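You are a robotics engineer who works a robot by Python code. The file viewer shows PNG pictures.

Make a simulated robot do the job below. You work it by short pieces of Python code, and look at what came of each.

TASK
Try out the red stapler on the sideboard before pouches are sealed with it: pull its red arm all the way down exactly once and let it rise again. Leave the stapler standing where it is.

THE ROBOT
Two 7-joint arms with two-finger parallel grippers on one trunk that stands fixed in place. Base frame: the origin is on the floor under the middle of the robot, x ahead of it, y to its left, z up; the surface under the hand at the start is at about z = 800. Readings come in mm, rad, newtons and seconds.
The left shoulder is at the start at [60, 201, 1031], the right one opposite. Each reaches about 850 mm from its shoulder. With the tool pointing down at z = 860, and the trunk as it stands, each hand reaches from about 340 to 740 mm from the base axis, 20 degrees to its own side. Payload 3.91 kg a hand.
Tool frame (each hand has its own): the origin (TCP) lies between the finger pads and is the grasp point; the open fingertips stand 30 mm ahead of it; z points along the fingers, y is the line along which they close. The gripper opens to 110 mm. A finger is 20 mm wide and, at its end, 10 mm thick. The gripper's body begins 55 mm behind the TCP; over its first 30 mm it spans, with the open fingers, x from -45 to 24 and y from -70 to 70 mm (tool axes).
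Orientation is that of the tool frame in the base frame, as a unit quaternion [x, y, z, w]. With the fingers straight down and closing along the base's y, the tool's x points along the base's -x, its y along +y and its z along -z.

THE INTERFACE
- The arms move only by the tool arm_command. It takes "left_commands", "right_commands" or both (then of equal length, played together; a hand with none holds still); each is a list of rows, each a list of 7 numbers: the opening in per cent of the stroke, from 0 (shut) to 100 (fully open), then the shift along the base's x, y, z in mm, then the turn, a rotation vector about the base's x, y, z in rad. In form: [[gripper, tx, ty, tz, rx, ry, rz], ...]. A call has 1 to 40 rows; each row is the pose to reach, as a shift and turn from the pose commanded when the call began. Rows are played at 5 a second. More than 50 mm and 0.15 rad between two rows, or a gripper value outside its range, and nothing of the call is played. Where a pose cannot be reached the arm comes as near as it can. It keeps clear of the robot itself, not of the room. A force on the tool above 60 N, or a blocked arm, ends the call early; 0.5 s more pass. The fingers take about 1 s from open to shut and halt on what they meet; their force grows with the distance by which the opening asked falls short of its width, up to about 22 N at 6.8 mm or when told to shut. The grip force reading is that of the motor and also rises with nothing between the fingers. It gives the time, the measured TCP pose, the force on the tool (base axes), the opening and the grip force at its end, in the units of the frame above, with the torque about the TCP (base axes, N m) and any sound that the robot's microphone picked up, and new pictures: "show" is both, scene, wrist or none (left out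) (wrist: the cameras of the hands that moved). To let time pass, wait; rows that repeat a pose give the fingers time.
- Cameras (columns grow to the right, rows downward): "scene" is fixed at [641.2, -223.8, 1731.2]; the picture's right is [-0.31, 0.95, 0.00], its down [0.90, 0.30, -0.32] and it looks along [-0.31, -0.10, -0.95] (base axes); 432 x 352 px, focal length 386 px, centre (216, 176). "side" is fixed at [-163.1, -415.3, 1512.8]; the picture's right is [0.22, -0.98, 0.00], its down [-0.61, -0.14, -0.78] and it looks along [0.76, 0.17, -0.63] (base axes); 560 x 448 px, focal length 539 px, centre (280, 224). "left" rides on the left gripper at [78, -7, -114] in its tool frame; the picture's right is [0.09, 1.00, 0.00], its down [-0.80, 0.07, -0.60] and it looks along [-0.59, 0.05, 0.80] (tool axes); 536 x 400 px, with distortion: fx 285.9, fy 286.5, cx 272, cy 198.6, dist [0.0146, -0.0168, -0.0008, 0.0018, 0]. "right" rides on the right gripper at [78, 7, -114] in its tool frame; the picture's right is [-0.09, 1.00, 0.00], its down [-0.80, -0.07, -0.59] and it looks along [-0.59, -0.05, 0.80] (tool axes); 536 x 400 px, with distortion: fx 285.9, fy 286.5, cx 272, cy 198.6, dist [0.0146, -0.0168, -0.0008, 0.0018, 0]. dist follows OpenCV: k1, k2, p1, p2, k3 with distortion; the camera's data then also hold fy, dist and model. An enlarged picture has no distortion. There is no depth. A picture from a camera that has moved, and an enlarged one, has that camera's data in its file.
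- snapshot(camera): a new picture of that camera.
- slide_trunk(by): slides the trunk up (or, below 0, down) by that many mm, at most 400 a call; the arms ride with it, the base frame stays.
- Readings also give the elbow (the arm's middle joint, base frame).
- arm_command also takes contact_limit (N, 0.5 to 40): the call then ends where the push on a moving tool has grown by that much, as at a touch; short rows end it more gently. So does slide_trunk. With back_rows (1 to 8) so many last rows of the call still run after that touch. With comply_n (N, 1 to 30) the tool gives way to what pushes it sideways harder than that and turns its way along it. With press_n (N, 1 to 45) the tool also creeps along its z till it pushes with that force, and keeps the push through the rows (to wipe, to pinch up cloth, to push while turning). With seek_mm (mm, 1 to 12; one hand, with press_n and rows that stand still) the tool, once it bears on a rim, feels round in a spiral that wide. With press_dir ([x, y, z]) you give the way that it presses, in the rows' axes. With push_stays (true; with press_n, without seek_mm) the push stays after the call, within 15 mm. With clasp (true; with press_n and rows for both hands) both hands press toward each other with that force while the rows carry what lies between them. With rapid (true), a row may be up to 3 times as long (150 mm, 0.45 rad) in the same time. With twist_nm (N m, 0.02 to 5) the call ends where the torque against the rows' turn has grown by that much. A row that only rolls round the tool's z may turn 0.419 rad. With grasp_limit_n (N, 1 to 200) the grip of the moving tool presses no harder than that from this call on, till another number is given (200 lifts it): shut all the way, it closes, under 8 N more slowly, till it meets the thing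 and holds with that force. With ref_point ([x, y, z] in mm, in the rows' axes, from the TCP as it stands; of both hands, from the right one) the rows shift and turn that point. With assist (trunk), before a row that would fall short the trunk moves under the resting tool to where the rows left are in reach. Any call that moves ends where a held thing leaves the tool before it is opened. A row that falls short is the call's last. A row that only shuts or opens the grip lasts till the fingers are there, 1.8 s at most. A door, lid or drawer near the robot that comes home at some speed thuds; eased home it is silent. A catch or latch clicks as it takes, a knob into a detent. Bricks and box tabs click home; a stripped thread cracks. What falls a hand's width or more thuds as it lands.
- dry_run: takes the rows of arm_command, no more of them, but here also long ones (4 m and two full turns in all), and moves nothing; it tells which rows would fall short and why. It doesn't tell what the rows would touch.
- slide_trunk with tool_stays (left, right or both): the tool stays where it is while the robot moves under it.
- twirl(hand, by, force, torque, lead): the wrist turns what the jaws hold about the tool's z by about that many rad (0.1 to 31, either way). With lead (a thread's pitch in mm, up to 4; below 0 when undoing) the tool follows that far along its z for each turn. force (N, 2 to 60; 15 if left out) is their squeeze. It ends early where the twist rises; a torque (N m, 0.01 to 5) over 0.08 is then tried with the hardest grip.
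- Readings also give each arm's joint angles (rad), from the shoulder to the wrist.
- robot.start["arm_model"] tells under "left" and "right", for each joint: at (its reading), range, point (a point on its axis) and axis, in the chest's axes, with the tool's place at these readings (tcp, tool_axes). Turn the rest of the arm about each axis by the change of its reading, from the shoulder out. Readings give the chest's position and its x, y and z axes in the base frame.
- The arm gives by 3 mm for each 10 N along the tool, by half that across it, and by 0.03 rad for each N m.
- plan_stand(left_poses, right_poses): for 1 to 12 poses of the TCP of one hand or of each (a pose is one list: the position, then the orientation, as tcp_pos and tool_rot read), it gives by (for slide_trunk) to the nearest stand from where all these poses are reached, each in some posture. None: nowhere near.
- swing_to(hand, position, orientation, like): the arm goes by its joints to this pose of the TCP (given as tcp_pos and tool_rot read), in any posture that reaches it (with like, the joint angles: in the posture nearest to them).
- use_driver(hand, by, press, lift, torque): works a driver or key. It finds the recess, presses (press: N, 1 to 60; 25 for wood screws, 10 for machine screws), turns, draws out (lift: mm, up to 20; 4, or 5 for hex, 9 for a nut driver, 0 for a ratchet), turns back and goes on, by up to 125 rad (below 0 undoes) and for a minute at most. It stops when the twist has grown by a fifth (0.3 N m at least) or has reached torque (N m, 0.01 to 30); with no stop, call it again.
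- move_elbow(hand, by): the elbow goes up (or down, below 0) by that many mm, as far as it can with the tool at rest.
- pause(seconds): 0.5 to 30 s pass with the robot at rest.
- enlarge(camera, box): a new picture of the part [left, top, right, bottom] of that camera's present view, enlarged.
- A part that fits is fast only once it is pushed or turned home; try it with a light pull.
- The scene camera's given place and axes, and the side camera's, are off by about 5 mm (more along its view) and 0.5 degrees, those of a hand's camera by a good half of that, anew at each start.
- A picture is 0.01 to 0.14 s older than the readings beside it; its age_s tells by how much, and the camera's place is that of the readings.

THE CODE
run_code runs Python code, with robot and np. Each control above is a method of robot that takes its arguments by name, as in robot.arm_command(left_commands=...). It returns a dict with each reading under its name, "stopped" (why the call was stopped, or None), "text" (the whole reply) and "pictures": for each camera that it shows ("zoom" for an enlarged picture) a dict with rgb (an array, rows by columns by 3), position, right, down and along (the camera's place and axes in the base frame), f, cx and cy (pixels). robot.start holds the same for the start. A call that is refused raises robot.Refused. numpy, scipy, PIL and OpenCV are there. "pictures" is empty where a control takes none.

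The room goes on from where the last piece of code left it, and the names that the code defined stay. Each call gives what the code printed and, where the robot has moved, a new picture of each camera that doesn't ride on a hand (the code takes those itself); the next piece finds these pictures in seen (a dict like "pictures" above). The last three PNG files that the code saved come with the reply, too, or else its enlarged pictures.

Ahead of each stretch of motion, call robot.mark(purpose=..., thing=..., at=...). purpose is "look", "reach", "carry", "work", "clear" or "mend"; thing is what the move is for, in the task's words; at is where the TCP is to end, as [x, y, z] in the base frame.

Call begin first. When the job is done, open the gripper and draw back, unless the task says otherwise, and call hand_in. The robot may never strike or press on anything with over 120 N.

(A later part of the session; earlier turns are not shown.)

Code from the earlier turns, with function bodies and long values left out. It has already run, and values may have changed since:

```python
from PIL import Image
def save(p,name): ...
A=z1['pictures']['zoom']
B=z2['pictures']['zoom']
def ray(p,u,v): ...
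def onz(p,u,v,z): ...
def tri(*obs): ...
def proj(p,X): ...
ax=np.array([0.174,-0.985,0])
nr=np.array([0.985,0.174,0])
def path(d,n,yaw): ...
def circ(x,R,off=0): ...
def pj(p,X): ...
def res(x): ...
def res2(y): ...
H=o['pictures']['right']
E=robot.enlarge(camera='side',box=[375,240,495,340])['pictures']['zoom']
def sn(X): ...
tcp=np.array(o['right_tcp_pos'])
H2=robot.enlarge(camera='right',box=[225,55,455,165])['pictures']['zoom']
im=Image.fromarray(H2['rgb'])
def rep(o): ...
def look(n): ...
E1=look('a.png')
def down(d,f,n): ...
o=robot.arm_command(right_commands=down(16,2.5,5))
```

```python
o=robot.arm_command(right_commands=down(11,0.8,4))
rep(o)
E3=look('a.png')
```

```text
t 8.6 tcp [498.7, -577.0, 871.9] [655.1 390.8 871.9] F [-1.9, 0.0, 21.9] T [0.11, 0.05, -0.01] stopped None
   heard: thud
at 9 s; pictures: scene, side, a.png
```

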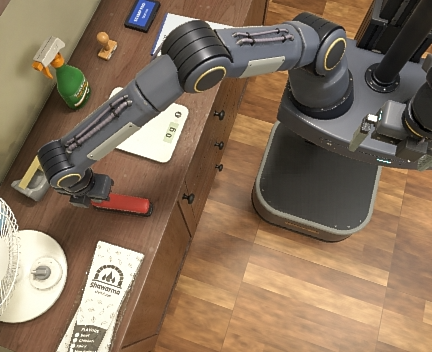

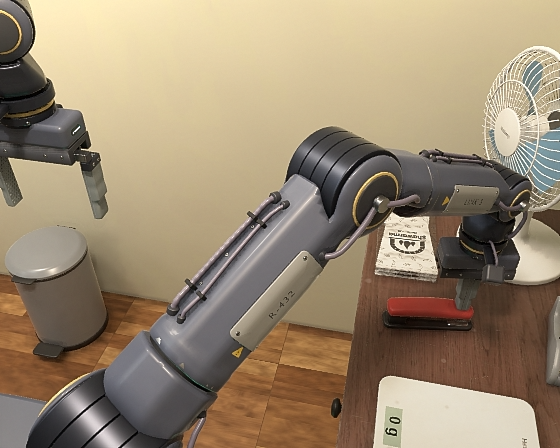

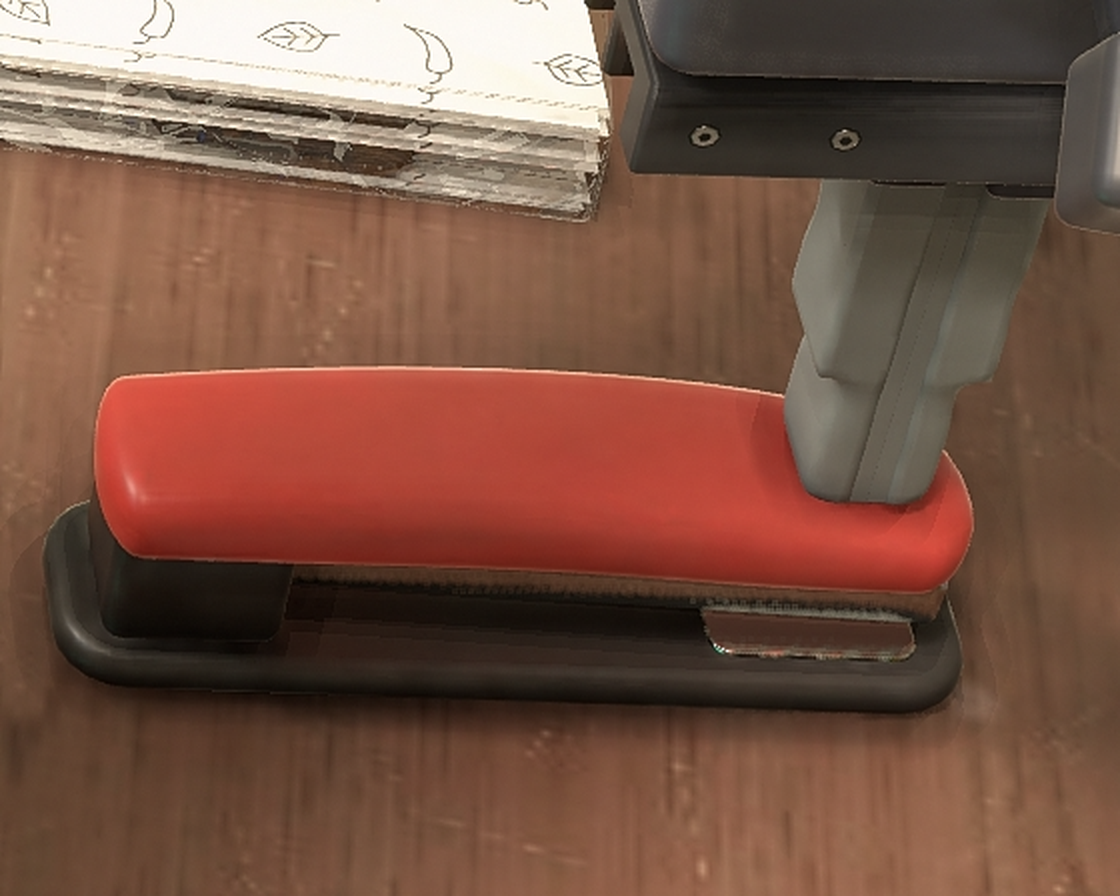

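```python
G=robot.enlarge(camera='side',box=[440,295,484,335])['pictures']['zoom']
Image.fromarray(G['rgb']).resize((1120,896),Image.LANCZOS).save('a.png')
G2=robot.enlarge(camera='right',box=[215,50,415,200])['pictures']['zoom']
im=Image.fromarray(G2['rgb']);im.resize((im.width*2,im.height*2),Image.LANCZOS).save('b.png')
G3=robot.enlarge(camera='scene',box=[85,180,160,230])['pictures']['zoom']
im=Image.fromarray(G3['rgb']);im.resize((im.width*2,im.height*2),Image.LANCZOS).save('c.png')
# magazine lower near edge, for assumed lateral offsets
def onn(p,u,v,n):
    o_,d=ray(p,u,v);return sn(o_+d*(n-o_@nr)/(d@nr))
for nm,P,uv in (('mag up',E1,(960,543)),('mag down',E3,(935,622)),('anvil',E3,(905,658)),('mag rear up',E1,(300,568)),('mag rear down',E3,(300,582))):
    print(nm,[onn(P,uv[0]/2,uv[1]/2,n) for n in (376,378,380,382)])
```

```text
mag up [array([669. , 376. , 839.9]), array([669.9, 378. , 837.7]), array([670.9, 380. , 835.5]), array([671.8, 382. , 833.3])]
mag down [array([669.2, 376. , 820.7]), array([670.2, 378. , 818.4]), array([671.1, 380. , 816.1]), array([672.1, 382. , 813.9])]
anvil [array([666.3, 376. , 811.6]), array([667.3, 378. , 809.3]), array([668.2, 380. , 807. ]), array([669.2, 382. , 804.7])]
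mag rear up [array([565. , 376. , 828.4]), array([565.6, 378. , 826.2]), array([566.2, 380. , 823.9]), array([566.8, 382. , 821.7])]
mag rear down [array([565.5, 376. , 825. ]), array([566.1, 378. , 822.8]), array([566.7, 380. , 820.5]), array([567.3, 382. , 818.2])]
at 9 s; pictures: a.png, b.png, c.png
```

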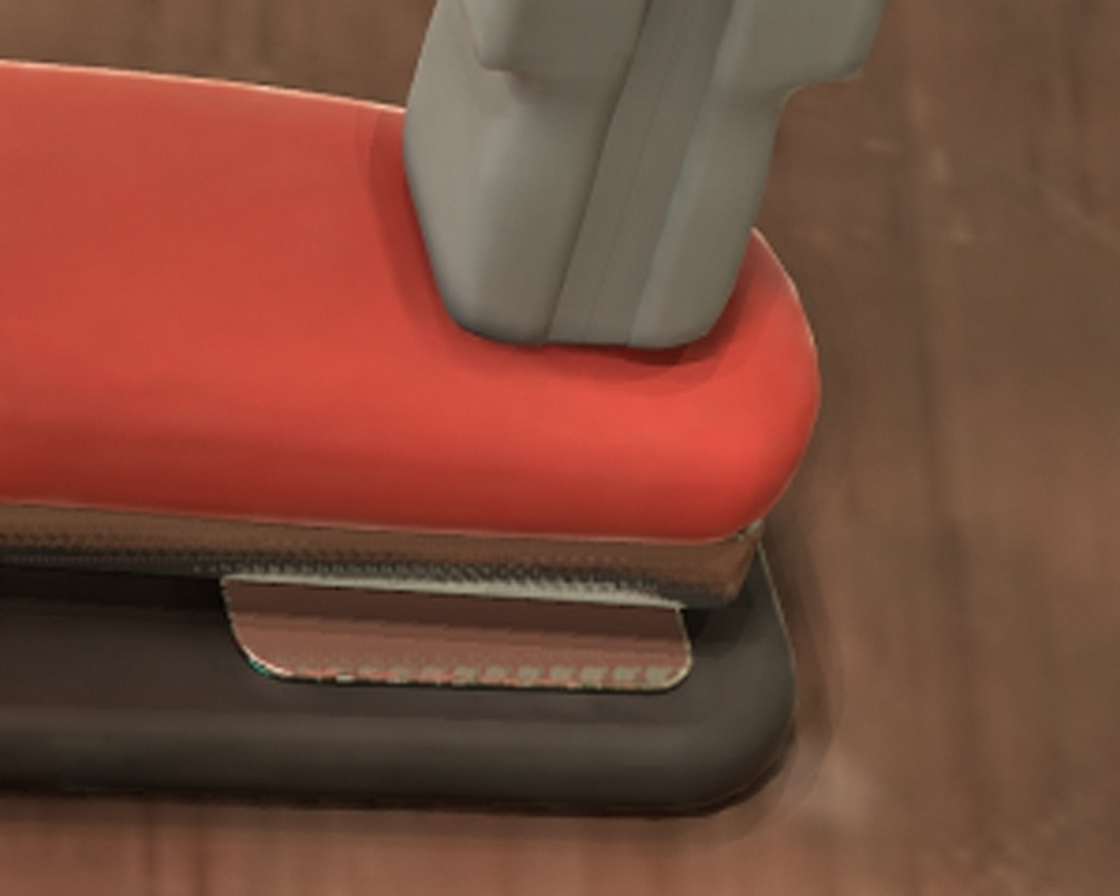

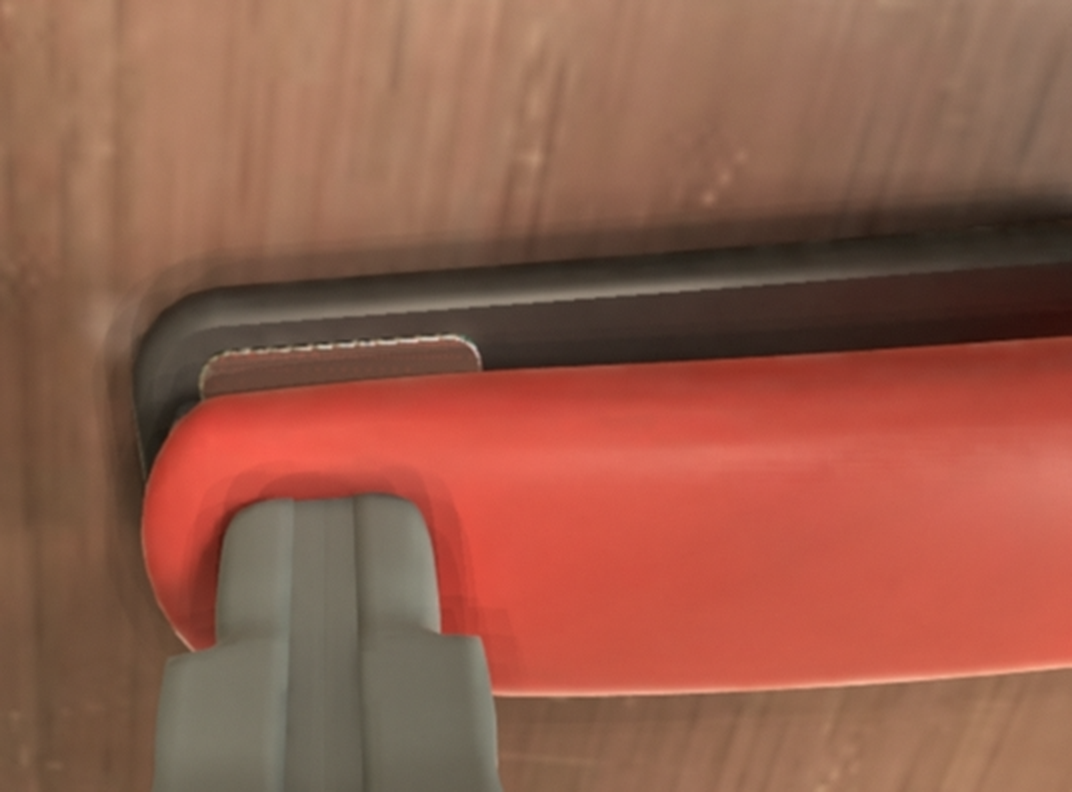

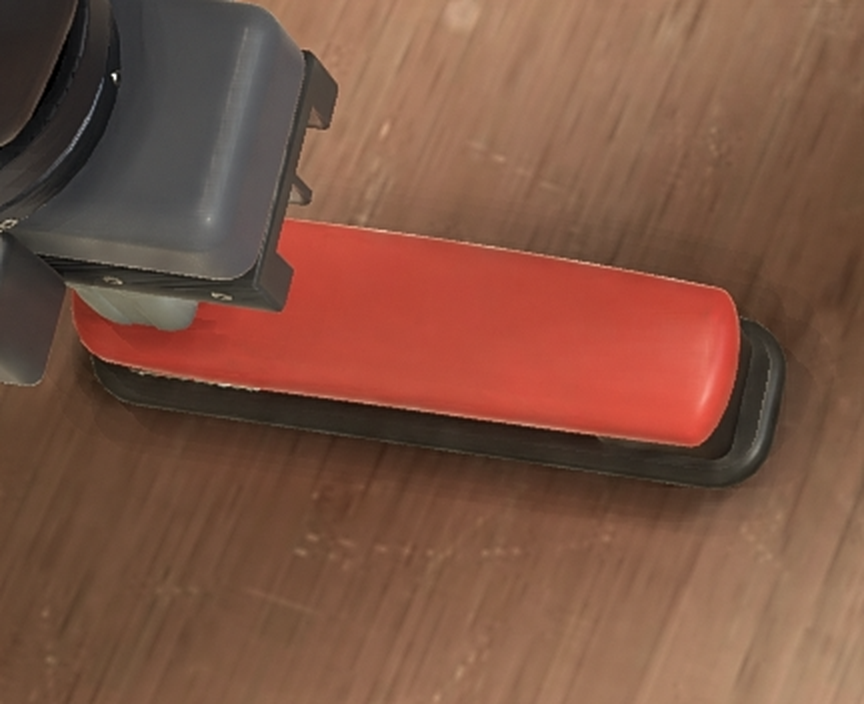

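```python
o=robot.arm_command(right_commands=down(6,0,3))
rep(o)
G4=robot.enlarge(camera='side',box=[440,295,484,335])['pictures']['zoom']
Image.fromarray(G4['rgb']).resize((1120,896),Image.LANCZOS).save('a.png')
```

```text
t 9.4 tcp [498.7, -576.9, 871.7] [655.  390.8 871.7] F [-3.7, 1.2, 32.6] T [0.12, 0.17, 0.0] stopped None
at 9 s; pictures: scene, side, a.png
```

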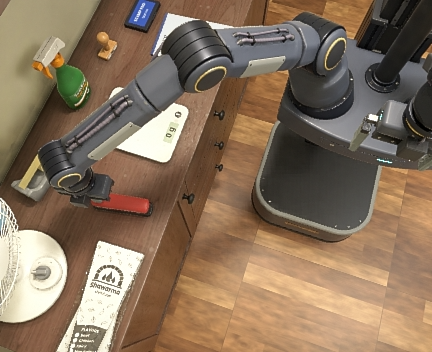

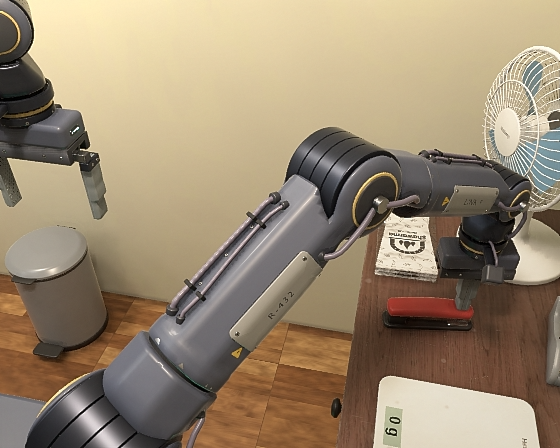

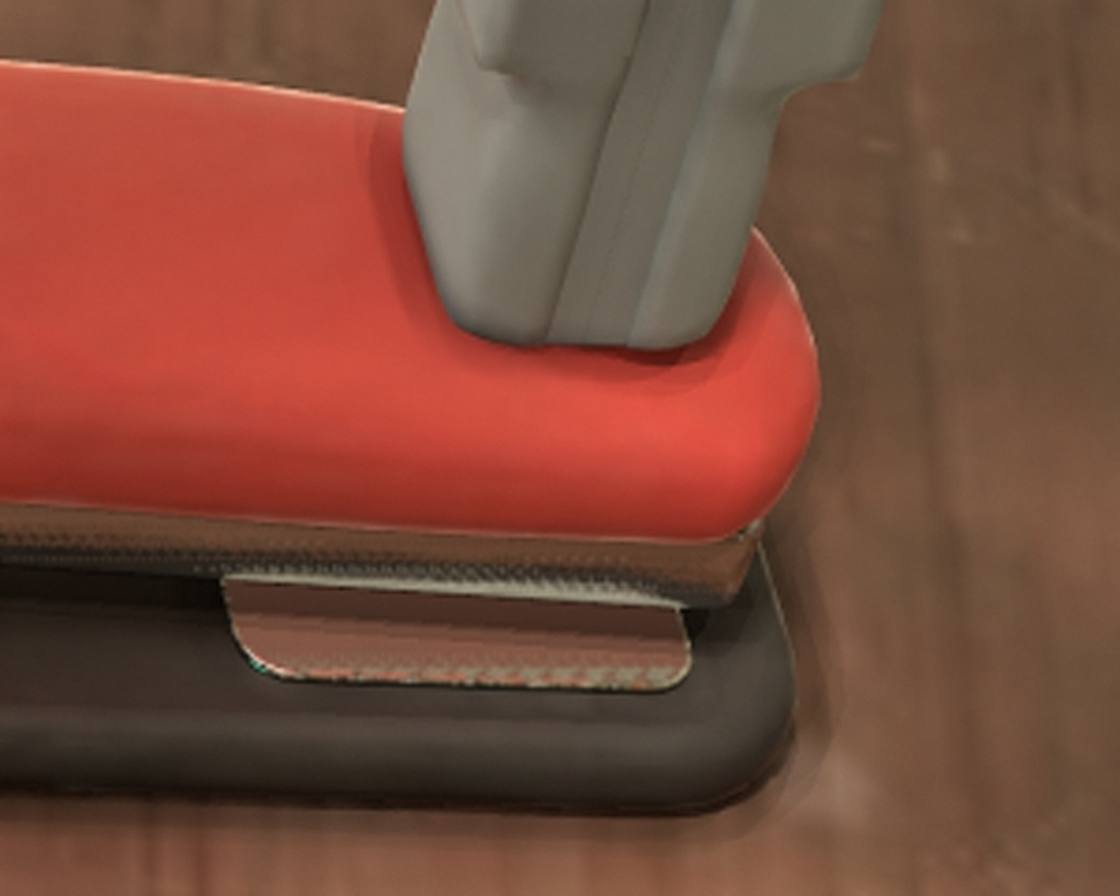

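```python
robot.mark(purpose='clear',thing='red arm of the stapler',at=[462,-525,995])
rows=[]
for up,b in ((7,0),(14,0.4),(20,1.2),(26,2.2),(33,3.3),(44,3.3)):
    rows.append([0,*(-ax*b+[0,0,up]),0,0,0])
for g,dx,dy,up in ((15,-2,5,62),(35,-8,12,84),(55,-16,23,105),(75,-25,36,123),(95,-33,46,134),(100,-37,52,139)):
    rows.append([g,dx,dy,up,0,0,0])
o=robot.arm_command(right_commands=rows)
rep(o);print(o['right_gripper_width'])
Bn=robot.enlarge(camera='side',box=[375,270,485,350])['pictures']['zoom']
An=robot.enlarge(camera='scene',box=[82,170,162,235])['pictures']['zoom']
Image.fromarray(np.hstack([B['rgb'],Bn['rgb']])).save('a.png')
Image.fromarray(np.hstack([A['rgb'],An['rgb']])).save('b.png')
```

```text
t 12.2 tcp [460.1, -524.2, 994.0] [596.4 362.  994. ] F [-0.1, 0.4, -0.1] T [0.01, -0.01, 0.0] stopped None
109.6
at 12 s; pictures: scene, side, a.png, b.png
```

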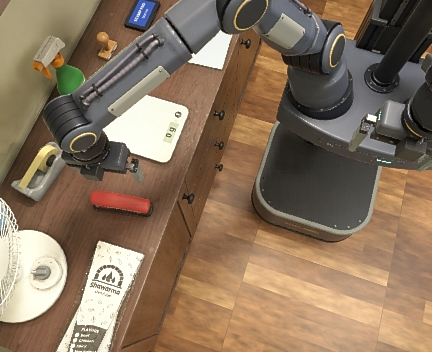

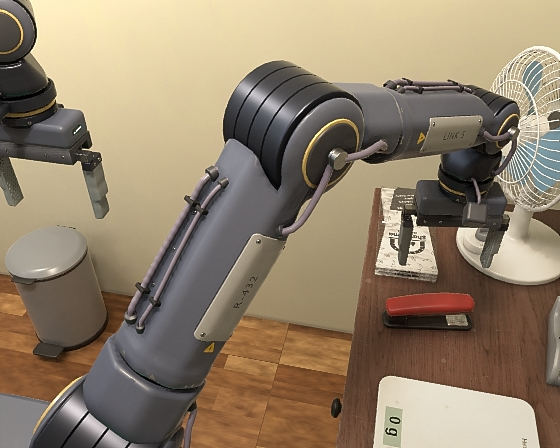

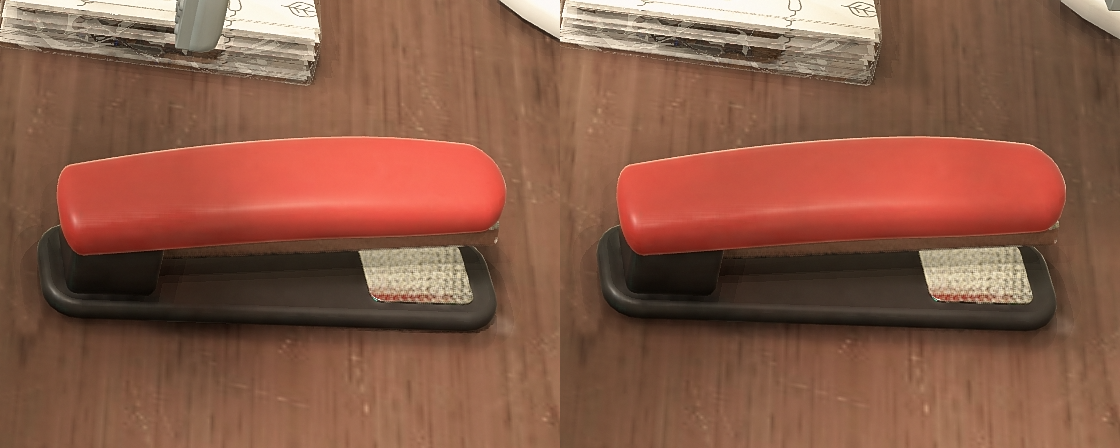

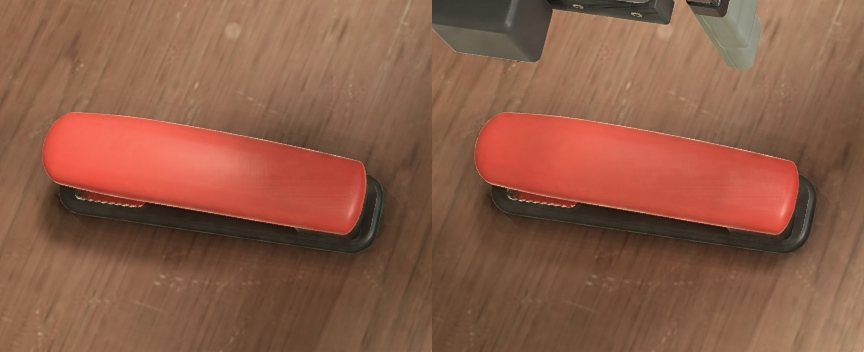

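Request:
hand_in()

```text
Handed in.
```

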